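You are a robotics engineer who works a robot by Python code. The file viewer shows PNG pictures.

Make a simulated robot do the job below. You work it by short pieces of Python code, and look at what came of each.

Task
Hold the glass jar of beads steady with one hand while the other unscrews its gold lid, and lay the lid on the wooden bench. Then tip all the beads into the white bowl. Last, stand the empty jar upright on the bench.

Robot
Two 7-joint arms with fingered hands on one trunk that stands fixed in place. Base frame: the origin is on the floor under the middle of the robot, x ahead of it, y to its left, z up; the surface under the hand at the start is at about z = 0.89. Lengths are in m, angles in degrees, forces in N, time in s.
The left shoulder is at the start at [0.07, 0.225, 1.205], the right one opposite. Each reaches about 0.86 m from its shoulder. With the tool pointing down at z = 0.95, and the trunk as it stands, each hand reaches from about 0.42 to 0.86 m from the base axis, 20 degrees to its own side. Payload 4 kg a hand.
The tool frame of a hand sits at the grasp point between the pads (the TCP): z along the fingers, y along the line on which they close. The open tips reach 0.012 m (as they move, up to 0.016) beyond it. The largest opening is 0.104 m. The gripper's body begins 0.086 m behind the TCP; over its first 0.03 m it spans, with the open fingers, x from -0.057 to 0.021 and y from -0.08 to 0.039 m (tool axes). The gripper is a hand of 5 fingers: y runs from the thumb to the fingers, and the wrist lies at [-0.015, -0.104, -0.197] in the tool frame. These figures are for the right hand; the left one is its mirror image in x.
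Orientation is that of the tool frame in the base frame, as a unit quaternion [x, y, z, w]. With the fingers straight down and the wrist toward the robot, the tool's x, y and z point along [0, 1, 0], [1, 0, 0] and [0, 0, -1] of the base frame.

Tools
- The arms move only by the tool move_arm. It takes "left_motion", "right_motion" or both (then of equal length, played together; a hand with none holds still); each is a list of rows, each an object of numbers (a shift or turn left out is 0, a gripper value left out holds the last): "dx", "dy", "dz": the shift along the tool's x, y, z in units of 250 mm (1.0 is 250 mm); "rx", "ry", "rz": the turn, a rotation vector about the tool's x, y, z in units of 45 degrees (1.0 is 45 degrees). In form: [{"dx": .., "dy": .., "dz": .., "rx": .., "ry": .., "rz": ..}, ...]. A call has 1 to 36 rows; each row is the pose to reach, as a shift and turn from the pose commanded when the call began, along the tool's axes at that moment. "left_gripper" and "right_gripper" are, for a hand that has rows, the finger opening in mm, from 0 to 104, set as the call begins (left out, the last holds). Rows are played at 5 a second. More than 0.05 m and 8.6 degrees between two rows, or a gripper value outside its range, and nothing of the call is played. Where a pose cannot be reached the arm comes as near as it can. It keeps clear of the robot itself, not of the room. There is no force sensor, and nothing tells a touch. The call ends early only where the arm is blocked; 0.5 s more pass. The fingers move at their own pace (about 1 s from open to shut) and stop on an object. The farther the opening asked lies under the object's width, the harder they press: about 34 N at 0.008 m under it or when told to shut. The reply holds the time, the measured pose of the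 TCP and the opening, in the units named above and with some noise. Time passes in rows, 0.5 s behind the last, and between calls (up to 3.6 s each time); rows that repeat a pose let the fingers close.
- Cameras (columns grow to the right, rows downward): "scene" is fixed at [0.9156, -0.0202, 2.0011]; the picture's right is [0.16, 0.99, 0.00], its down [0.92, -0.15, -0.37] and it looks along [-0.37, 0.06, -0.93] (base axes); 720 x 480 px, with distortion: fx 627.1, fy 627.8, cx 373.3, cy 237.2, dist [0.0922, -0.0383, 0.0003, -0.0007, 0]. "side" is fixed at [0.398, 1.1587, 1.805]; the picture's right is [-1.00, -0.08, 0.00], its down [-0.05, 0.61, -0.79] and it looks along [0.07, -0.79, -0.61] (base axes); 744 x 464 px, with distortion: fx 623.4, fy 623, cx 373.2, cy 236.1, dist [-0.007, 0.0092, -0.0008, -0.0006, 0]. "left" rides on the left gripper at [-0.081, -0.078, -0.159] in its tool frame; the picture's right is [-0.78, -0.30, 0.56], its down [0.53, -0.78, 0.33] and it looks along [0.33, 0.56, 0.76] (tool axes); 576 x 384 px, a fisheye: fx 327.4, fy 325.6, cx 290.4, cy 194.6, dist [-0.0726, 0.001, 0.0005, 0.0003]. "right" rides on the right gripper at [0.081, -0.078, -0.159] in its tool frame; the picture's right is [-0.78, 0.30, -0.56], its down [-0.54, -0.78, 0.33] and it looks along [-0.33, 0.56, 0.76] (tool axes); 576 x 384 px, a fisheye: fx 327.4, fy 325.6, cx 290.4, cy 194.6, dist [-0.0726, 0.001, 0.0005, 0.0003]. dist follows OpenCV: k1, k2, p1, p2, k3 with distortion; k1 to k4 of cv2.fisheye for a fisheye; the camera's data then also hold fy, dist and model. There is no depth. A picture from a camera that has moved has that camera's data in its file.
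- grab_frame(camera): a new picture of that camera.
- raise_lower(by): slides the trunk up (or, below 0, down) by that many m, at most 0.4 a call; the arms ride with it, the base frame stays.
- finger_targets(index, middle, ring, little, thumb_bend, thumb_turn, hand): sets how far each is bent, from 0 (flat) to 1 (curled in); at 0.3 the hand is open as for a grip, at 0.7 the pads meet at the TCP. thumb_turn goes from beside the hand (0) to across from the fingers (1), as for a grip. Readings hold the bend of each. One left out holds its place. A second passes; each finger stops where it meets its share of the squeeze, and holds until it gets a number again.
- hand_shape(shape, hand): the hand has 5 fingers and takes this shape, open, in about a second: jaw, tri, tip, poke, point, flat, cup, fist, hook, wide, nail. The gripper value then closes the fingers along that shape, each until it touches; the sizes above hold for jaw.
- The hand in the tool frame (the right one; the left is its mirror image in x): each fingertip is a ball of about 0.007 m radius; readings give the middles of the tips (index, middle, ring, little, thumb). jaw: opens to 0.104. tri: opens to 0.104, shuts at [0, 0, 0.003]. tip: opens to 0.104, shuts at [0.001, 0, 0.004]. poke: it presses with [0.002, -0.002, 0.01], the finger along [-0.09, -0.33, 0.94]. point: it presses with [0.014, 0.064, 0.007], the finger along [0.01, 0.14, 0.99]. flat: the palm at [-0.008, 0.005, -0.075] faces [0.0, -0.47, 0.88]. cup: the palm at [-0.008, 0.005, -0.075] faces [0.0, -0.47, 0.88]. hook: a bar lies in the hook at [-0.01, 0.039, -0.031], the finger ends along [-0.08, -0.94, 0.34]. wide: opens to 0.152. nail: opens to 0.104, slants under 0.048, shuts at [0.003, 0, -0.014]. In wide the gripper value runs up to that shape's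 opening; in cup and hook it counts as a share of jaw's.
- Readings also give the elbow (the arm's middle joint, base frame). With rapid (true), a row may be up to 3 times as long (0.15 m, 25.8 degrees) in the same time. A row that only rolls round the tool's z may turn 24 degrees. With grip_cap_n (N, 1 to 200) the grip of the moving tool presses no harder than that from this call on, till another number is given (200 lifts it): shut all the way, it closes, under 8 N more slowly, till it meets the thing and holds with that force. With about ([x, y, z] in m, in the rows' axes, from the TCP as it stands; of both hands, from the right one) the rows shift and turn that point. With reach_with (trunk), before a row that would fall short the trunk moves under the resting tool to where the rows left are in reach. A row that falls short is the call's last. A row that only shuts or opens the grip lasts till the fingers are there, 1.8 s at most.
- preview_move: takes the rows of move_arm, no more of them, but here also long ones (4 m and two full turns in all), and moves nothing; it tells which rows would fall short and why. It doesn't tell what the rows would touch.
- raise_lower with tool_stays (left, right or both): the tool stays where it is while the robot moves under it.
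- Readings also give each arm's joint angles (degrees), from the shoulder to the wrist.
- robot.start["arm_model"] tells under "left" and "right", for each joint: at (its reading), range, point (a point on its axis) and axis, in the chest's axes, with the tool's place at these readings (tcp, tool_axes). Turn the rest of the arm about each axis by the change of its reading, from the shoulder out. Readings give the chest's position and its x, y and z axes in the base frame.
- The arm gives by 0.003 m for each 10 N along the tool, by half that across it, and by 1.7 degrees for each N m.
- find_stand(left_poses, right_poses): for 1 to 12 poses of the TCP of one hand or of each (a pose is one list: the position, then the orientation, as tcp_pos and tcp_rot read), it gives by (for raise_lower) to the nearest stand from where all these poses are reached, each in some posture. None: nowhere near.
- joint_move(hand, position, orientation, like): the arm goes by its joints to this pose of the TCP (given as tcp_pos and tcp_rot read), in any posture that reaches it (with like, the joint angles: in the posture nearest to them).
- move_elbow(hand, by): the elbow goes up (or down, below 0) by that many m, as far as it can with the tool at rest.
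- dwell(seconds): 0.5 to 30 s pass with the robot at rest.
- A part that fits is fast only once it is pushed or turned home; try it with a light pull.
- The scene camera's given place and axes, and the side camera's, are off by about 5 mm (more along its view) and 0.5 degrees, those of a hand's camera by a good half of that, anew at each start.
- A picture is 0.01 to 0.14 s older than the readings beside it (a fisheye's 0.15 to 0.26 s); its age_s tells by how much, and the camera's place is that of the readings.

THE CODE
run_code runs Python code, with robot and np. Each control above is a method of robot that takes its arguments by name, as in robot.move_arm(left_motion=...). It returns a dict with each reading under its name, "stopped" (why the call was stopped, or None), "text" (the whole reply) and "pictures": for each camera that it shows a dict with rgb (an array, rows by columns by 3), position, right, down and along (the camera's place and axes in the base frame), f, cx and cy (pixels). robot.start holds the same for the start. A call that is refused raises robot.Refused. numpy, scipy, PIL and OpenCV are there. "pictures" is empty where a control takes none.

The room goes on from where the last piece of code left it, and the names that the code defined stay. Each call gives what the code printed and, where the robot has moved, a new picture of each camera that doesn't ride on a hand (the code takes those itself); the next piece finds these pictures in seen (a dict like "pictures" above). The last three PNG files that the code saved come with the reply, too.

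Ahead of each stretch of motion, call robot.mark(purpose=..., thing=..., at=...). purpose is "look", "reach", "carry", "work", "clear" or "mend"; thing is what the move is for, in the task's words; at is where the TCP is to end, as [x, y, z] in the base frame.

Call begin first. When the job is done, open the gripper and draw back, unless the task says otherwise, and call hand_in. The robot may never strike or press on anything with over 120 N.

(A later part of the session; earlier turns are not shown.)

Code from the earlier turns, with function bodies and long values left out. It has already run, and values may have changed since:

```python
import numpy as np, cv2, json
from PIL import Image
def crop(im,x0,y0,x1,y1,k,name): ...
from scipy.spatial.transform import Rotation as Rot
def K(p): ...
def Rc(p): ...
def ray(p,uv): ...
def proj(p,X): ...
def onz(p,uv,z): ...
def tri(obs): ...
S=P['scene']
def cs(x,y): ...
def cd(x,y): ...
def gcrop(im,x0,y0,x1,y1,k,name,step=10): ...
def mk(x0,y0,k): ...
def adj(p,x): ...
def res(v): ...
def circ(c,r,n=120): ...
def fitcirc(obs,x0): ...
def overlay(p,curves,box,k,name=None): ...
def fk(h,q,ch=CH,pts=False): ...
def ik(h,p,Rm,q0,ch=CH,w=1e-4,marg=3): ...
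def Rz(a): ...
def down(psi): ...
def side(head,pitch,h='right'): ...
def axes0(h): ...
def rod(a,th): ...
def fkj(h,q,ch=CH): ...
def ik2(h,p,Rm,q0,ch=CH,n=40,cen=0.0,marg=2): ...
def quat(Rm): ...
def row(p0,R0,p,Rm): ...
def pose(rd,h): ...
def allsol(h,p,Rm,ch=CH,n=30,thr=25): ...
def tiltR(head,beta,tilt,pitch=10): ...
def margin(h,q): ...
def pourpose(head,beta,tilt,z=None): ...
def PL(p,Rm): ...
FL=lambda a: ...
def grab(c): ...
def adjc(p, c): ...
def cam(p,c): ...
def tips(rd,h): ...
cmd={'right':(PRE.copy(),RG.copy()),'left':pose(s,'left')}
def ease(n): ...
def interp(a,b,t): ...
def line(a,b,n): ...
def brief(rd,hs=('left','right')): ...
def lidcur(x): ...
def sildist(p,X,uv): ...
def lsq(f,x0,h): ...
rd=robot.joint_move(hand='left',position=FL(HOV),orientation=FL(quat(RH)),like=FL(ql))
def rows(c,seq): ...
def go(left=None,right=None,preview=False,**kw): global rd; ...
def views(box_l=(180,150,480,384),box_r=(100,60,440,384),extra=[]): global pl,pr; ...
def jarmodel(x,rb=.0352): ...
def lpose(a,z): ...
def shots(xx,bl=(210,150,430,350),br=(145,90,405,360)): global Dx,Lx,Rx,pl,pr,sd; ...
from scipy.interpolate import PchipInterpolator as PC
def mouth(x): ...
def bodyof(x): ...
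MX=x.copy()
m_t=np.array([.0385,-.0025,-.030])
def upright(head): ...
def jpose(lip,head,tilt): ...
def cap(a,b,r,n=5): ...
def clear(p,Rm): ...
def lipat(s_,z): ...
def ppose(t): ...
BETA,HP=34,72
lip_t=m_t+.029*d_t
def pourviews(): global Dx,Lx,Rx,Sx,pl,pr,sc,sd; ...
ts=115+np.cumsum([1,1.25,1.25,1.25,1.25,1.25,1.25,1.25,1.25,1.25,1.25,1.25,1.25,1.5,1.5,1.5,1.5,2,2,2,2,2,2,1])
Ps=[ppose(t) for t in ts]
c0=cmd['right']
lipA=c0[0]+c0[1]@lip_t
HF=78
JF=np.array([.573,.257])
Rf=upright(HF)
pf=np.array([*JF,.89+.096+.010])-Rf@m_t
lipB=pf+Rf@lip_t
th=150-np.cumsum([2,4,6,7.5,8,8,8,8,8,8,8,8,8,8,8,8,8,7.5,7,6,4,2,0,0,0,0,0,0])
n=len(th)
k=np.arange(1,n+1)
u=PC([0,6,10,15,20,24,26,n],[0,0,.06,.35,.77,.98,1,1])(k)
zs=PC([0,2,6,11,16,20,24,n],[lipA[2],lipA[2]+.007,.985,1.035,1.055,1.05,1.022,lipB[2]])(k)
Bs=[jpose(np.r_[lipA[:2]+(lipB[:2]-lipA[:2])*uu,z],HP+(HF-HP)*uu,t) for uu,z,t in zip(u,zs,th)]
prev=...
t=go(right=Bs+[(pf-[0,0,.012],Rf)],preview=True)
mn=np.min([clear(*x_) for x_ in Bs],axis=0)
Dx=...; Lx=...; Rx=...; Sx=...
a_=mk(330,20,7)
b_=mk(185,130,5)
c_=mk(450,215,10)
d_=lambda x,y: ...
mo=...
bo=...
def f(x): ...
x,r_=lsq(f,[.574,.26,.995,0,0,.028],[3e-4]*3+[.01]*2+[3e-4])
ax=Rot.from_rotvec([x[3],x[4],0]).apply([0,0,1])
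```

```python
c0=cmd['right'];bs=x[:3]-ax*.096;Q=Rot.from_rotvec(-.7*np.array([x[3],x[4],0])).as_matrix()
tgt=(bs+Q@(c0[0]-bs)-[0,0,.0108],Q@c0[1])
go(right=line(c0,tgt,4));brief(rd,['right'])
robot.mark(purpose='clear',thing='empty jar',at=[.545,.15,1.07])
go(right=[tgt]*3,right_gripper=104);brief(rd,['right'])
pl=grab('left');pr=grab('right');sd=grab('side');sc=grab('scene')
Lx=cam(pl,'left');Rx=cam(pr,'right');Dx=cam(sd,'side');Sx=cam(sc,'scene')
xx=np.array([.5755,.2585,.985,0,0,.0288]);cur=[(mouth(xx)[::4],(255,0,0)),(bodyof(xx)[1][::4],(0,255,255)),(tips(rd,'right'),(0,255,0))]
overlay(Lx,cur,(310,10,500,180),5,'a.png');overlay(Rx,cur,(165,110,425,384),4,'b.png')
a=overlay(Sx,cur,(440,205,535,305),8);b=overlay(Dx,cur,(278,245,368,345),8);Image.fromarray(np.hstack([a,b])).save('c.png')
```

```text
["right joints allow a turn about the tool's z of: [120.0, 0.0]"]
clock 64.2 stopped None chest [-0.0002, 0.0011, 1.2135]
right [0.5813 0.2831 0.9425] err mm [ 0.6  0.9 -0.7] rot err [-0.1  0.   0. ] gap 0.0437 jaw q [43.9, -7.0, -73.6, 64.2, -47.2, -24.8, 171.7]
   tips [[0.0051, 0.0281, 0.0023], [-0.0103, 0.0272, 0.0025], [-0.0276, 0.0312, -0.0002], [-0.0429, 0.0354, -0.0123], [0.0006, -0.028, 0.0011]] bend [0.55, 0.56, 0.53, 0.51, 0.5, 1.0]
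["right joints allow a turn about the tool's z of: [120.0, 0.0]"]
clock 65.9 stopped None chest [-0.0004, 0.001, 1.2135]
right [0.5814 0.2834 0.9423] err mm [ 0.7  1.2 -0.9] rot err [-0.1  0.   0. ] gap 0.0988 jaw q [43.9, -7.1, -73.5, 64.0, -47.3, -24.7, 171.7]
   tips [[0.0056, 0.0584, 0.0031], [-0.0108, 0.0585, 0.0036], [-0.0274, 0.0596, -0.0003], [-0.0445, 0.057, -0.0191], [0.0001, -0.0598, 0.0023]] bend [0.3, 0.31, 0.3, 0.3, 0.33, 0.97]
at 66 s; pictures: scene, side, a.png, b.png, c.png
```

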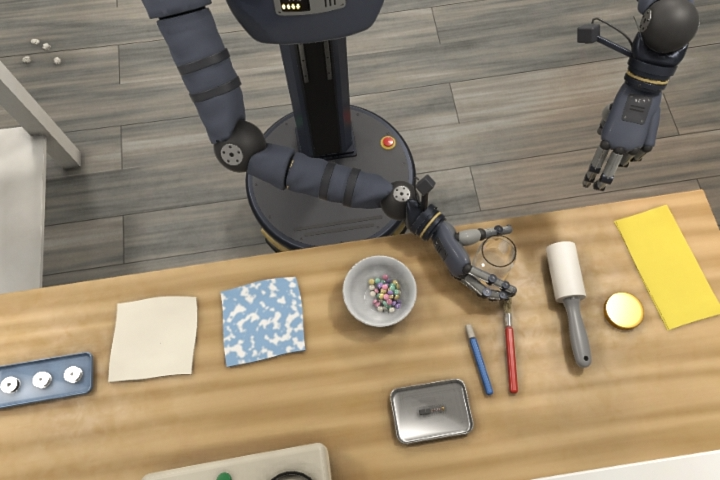

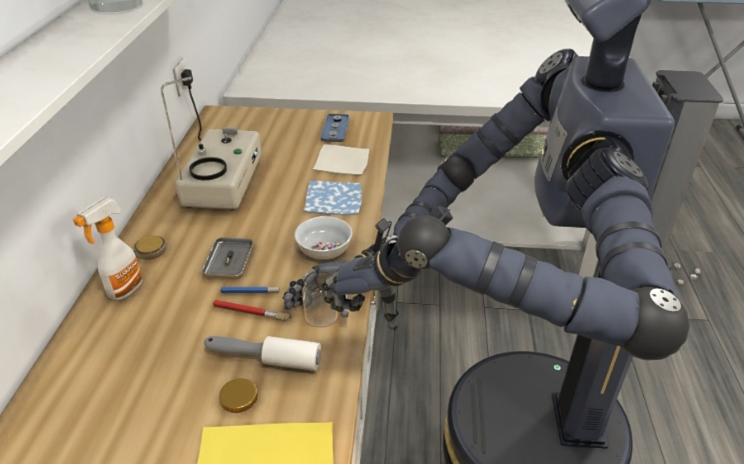

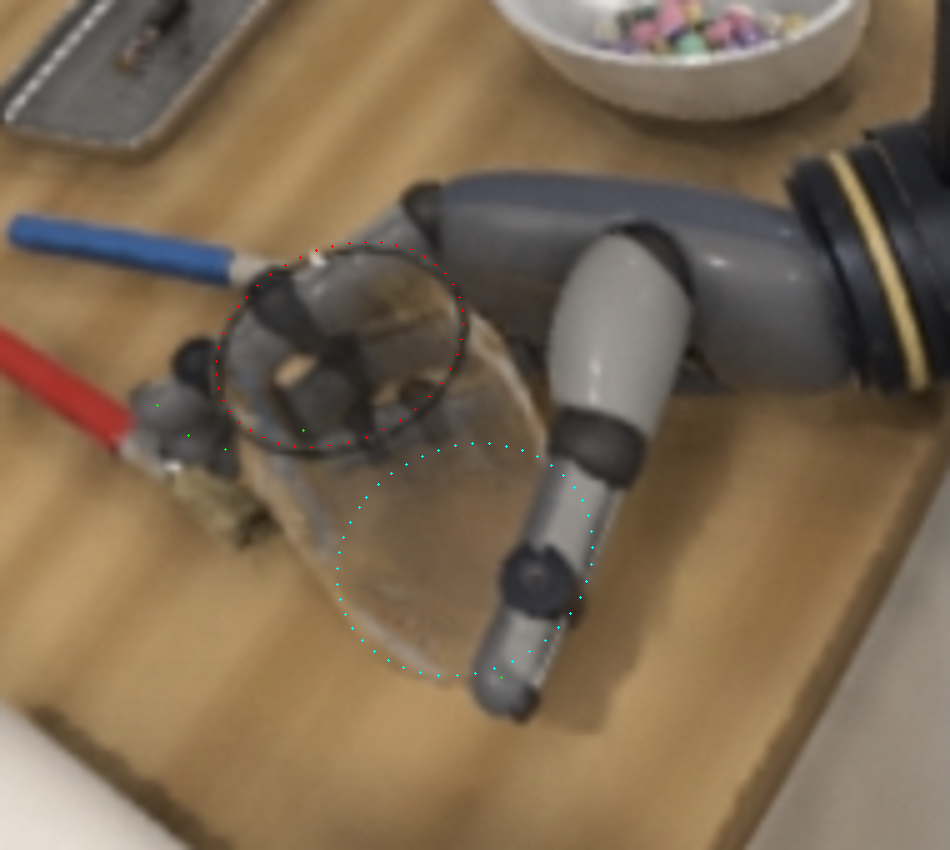

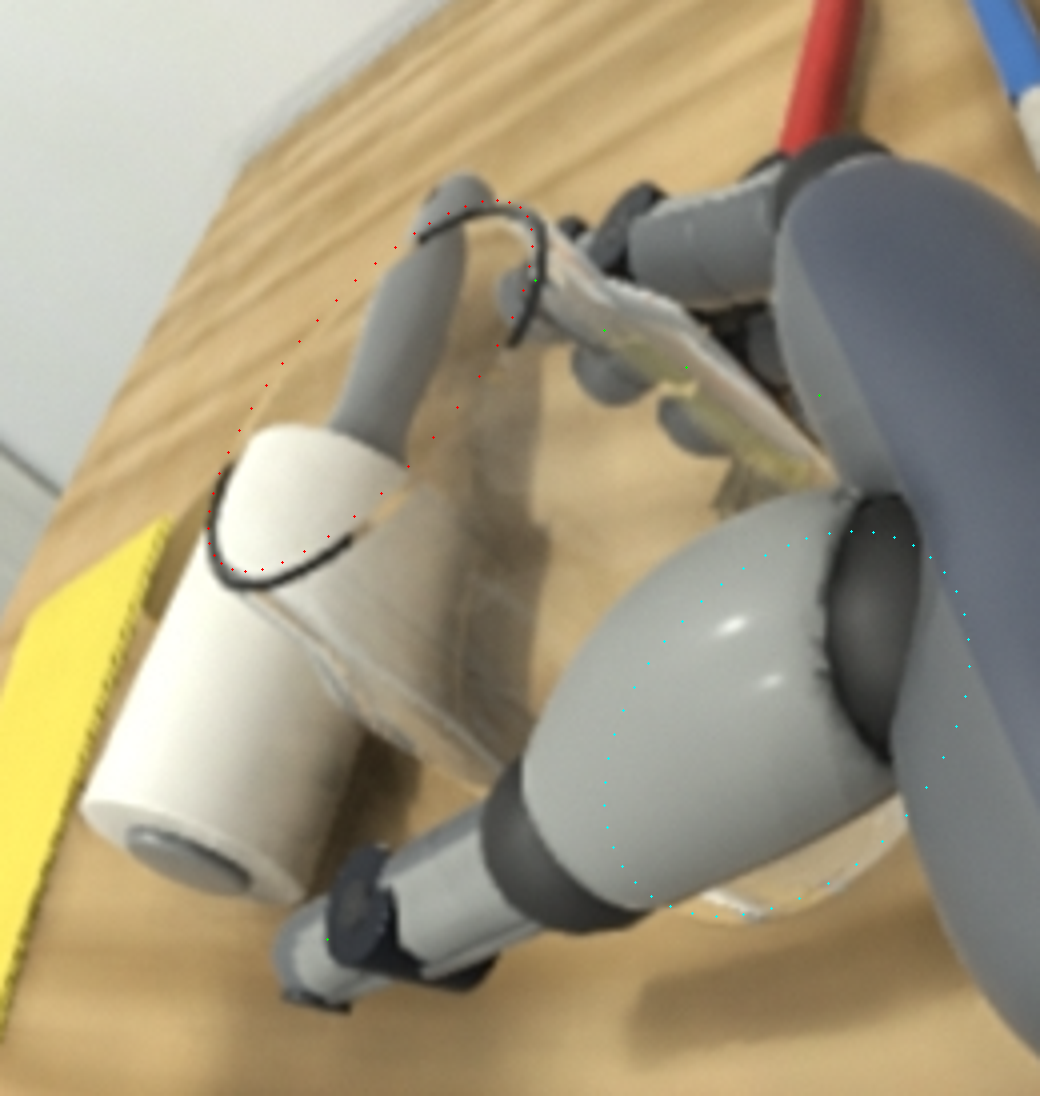

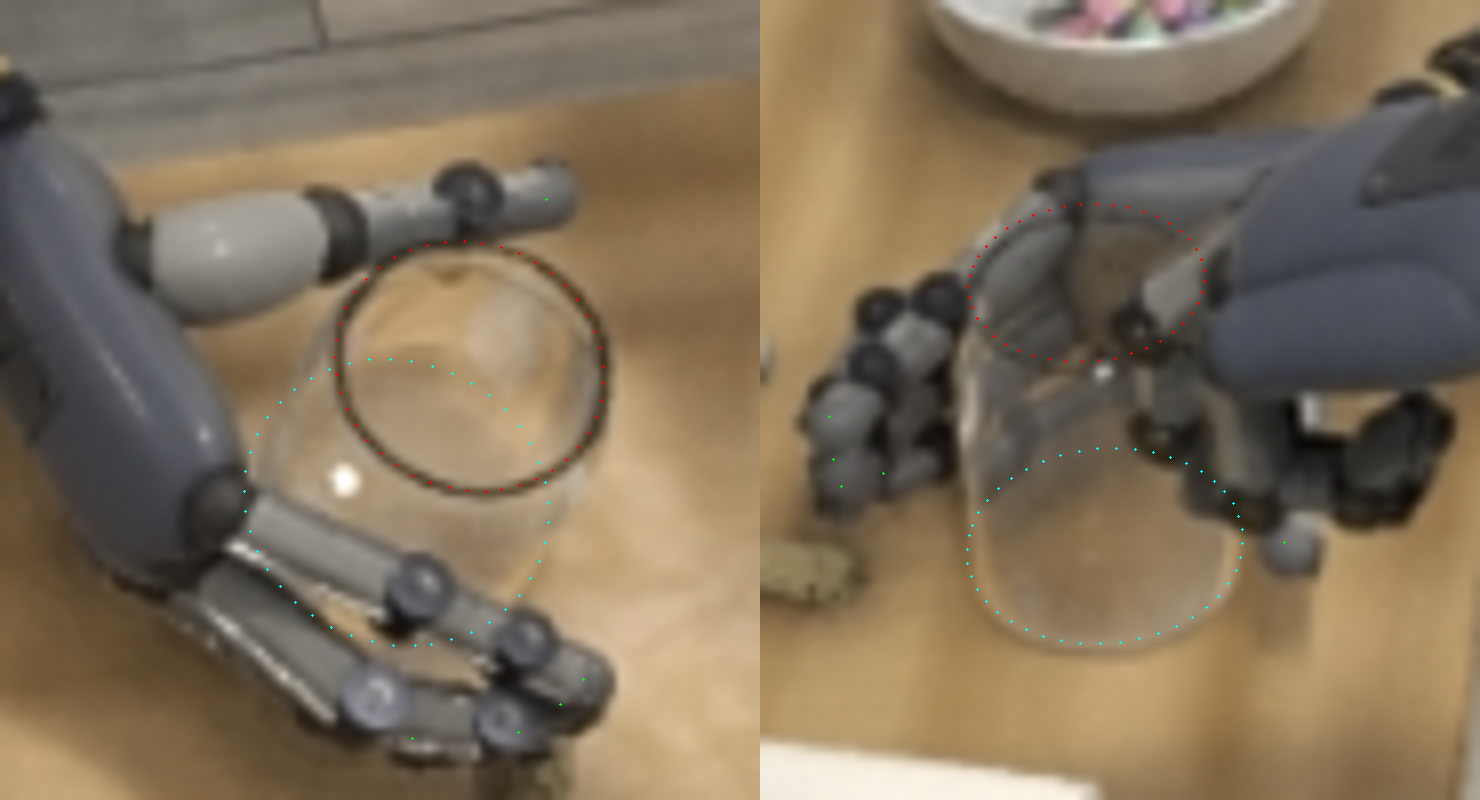

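```python
c0=cmd['right'];zh=Rz(78)@[1,0,0];n=11;k=np.arange(1,n+1)
bk=PC([0,1,3,6,9,11],[0,.005,.032,.085,.123,.132])(k);up=PC([0,1,3,6,9,11],[0,.004,.032,.088,.126,.135])(k)
Es=[(c0[0]-b*zh+[0,0,u_],c0[1]) for b,u_ in zip(bk,up)]
print(np.round([clear(*x_)[0]*1e3 for x_ in Es]))
t=go(right=Es,preview=True);print(t.split('\n')[0])
if t.startswith('every'):
    robot.mark(purpose='clear',thing='empty jar',at=FL(Es[-1][0]))
    go(right=Es);brief(rd)
pl=grab('left');pr=grab('right');sd=grab('side');sc=grab('scene')
overlay(pl,[],(150,0,576,384),3,'a.png');overlay(pr,[],(0,0,576,384),2,'b.png')
df=np.abs(cv2.GaussianBlur(sc['rgb'].astype(float),(3,3),0)-cv2.GaussianBlur(S['rgb'].astype(float),(3,3),0)).max(2)
Image.fromarray(np.vstack([overlay(sc,[],(0,180,720,480),2),cv2.resize(np.repeat(np.clip(df[180:]*4,0,255).astype(np.uint8)[...,None],3,2),None,fx=2,fy=2)])).save('c.png')
```

```text
[43. 41. 29. 24. 32. 46. 62. 74. 83. 88. 90.]
every row is in reach
["right joints allow a turn about the tool's z of: [130.0, -40.0]"]
clock 68.6 stopped None chest [-0.0007, -0.0003, 1.2158]
left [0.4709 0.4296 1.0795] err mm [ 0.9 -0.4 -0.5] rot err [-0.2 -0.1  0.1] gap 0.0898 tri q [119.4, 91.0, -107.8, 107.1, 98.7, -64.4, -9.2]
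   tips [[-0.0089, 0.0508, 0.0032], [0.0089, 0.0516, 0.0047], [0.0256, -0.0071, -0.0555], [0.037, -0.0081, -0.0616], [0.0003, -0.0521, 0.0029]] bend [0.36, 0.36, 0.95, 0.96, 0.35, 0.98]
right [0.5543 0.1532 1.0795] err mm [1.  0.1 1.3] rot err [-0.1  0.   0. ] gap 0.0988 jaw q [51.0, 18.1, -69.5, 105.7, -9.2, -39.8, 144.2]
   tips [[0.0056, 0.0584, 0.0031], [-0.0108, 0.0585, 0.0036], [-0.0276, 0.0598, -0.0005], [-0.0445, 0.057, -0.0191], [0.0001, -0.0598, 0.0023]] bend [0.3, 0.31, 0.3, 0.3, 0.33, 0.97]
at 69 s; pictures: scene, side, a.png, b.png, c.png
```

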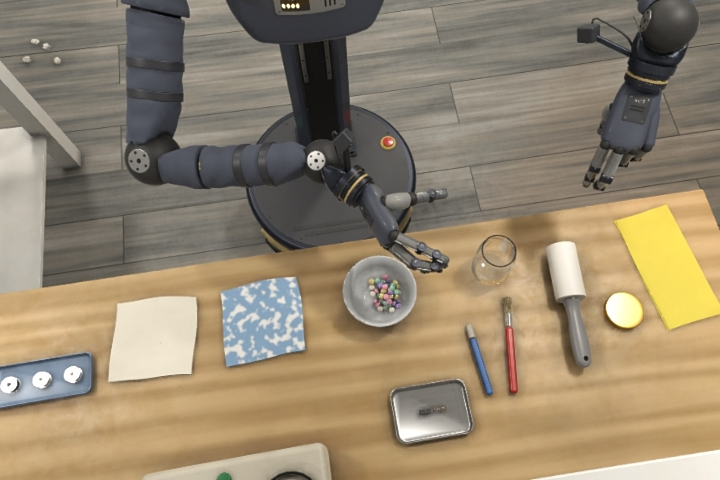

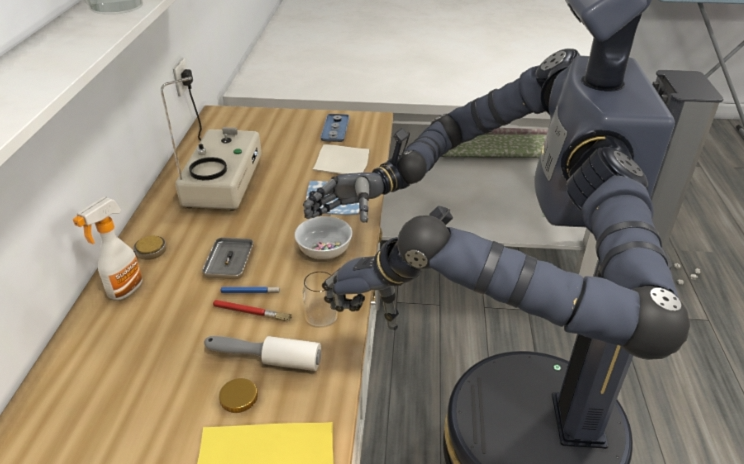

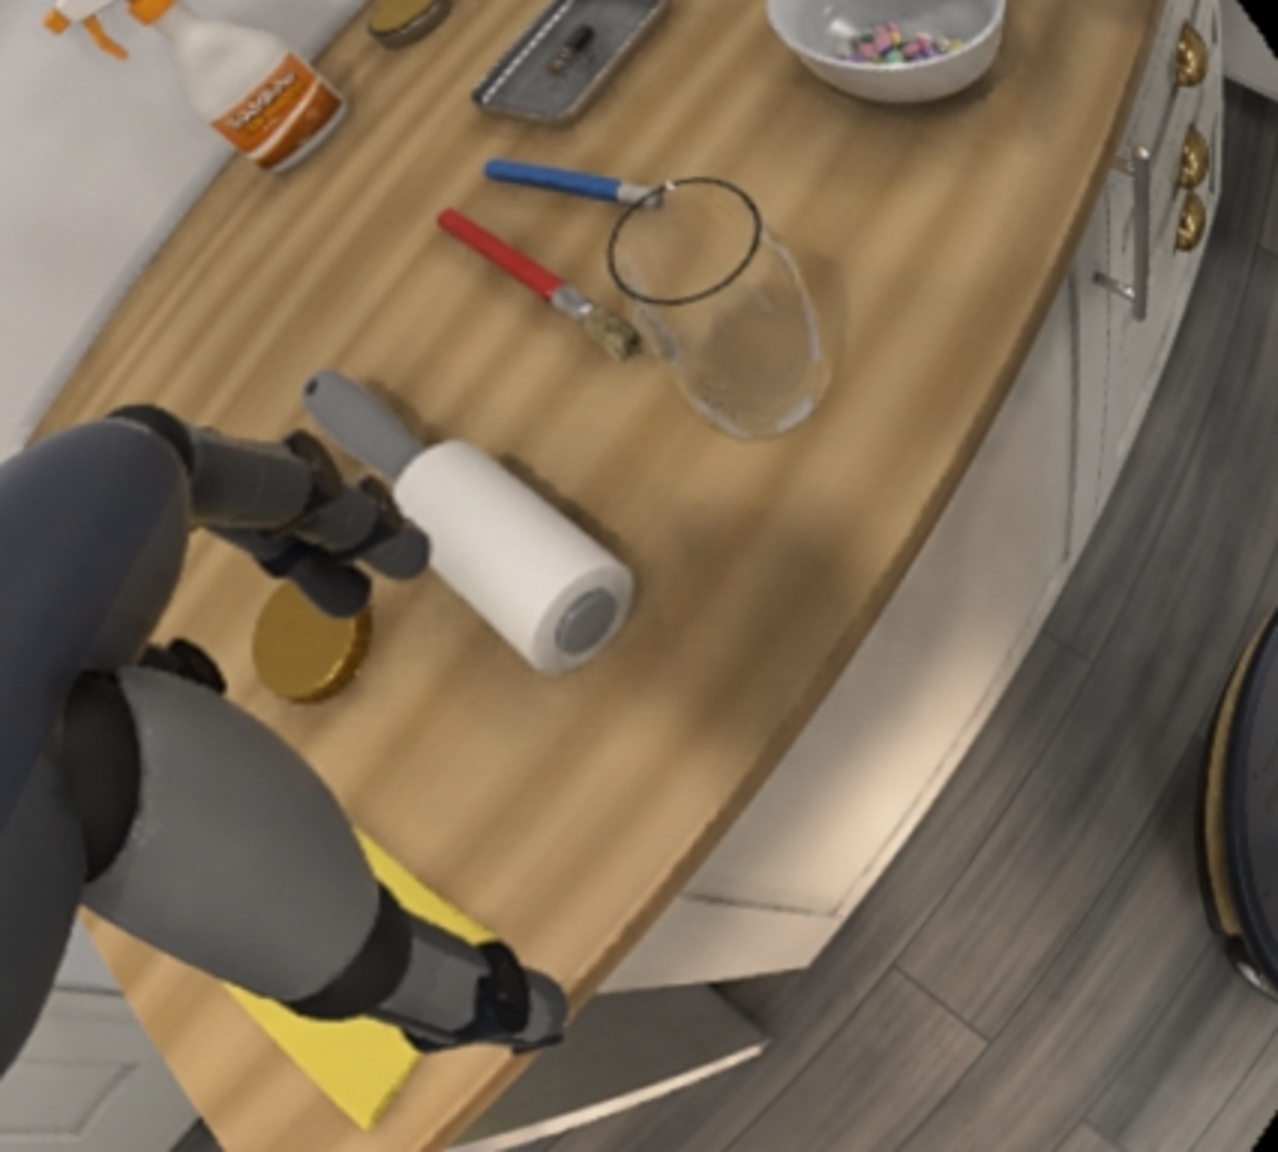

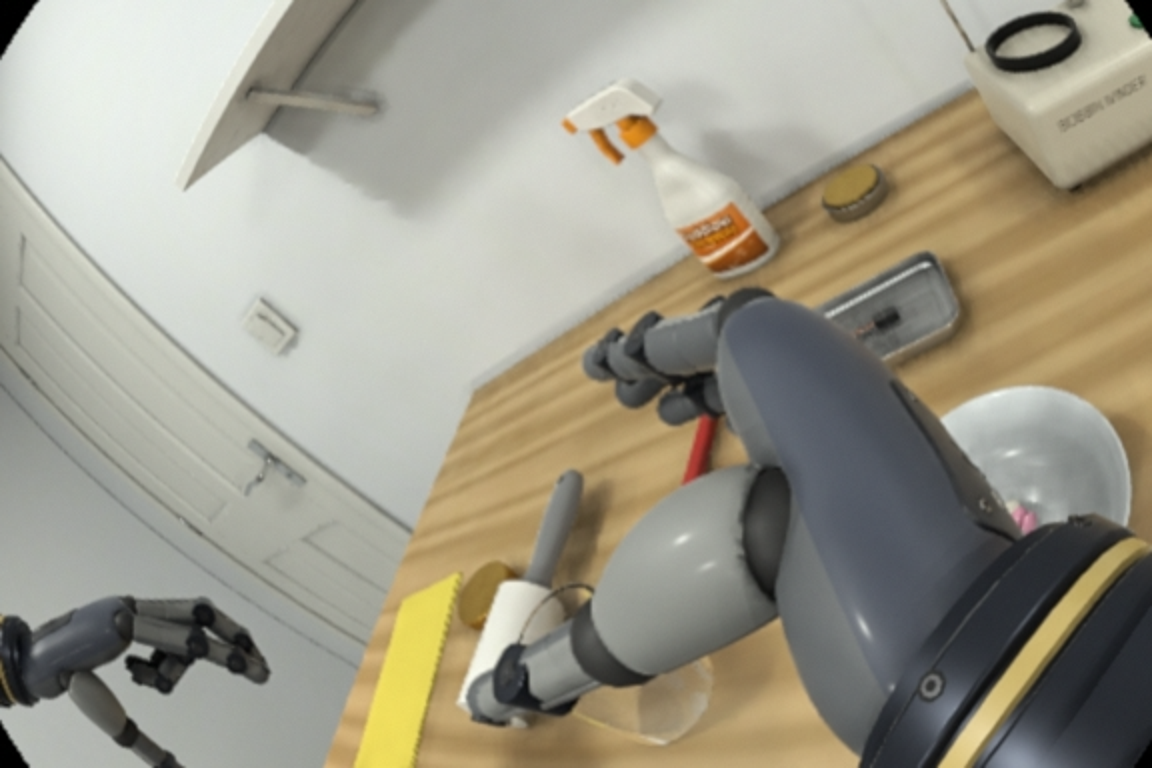

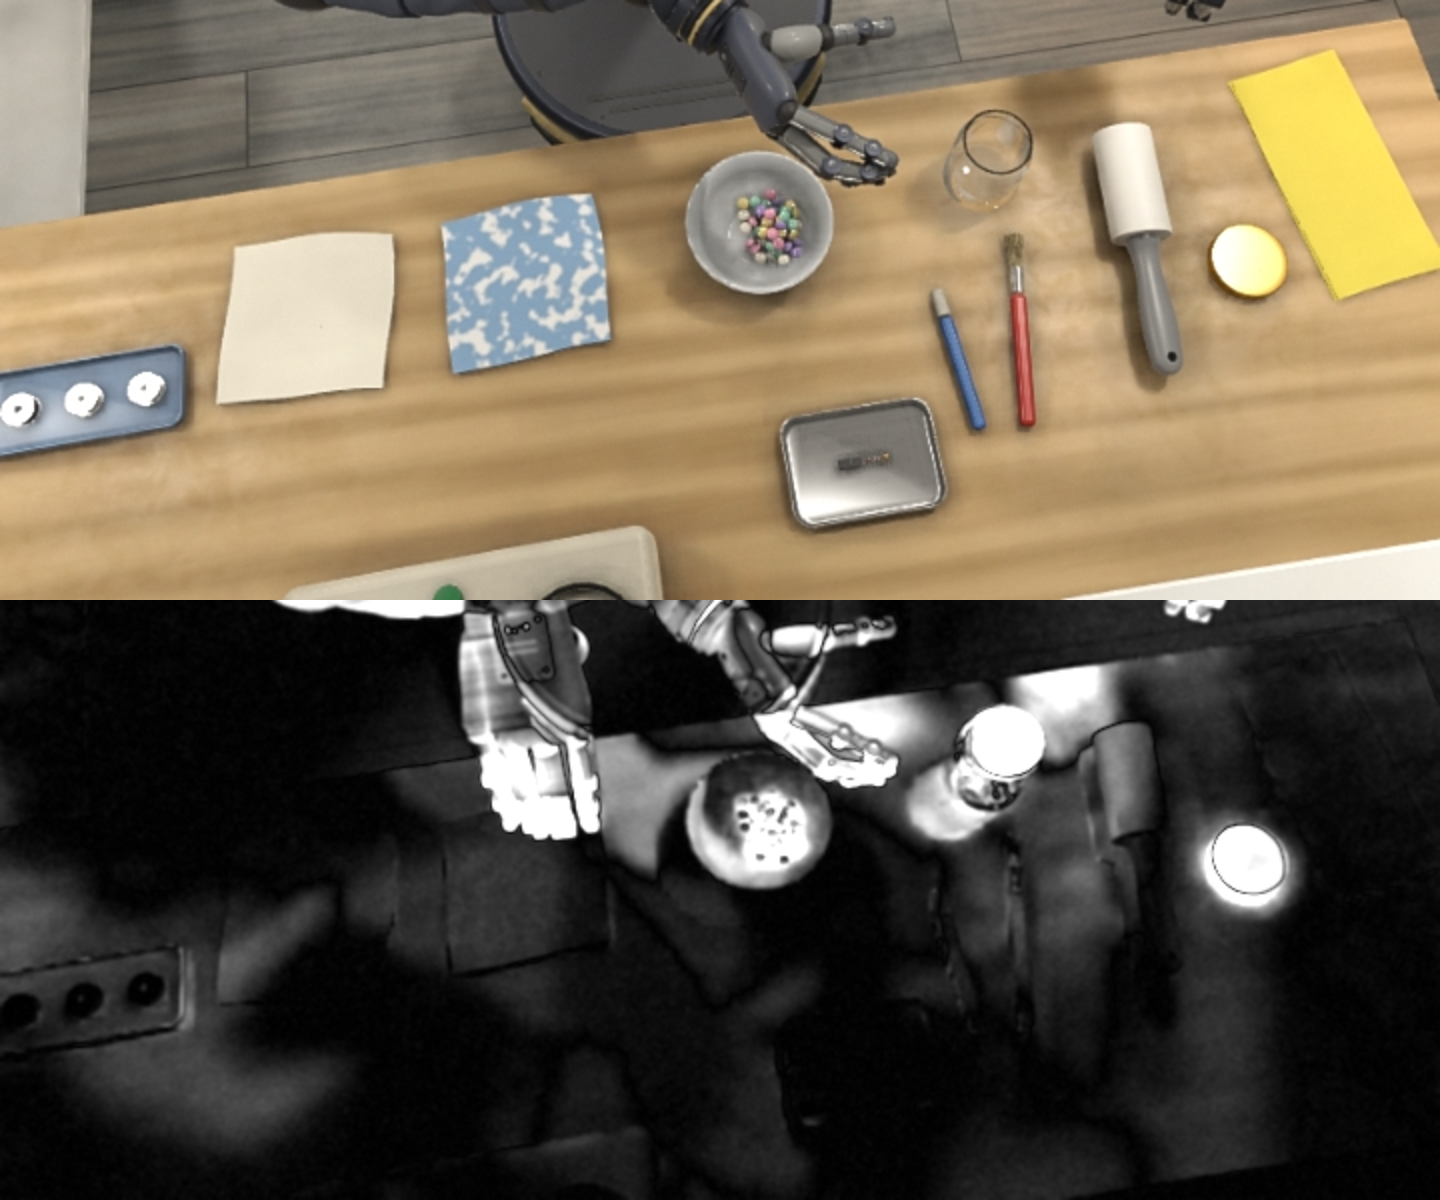

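Request:
hand_in()

```text
Handed in.
```

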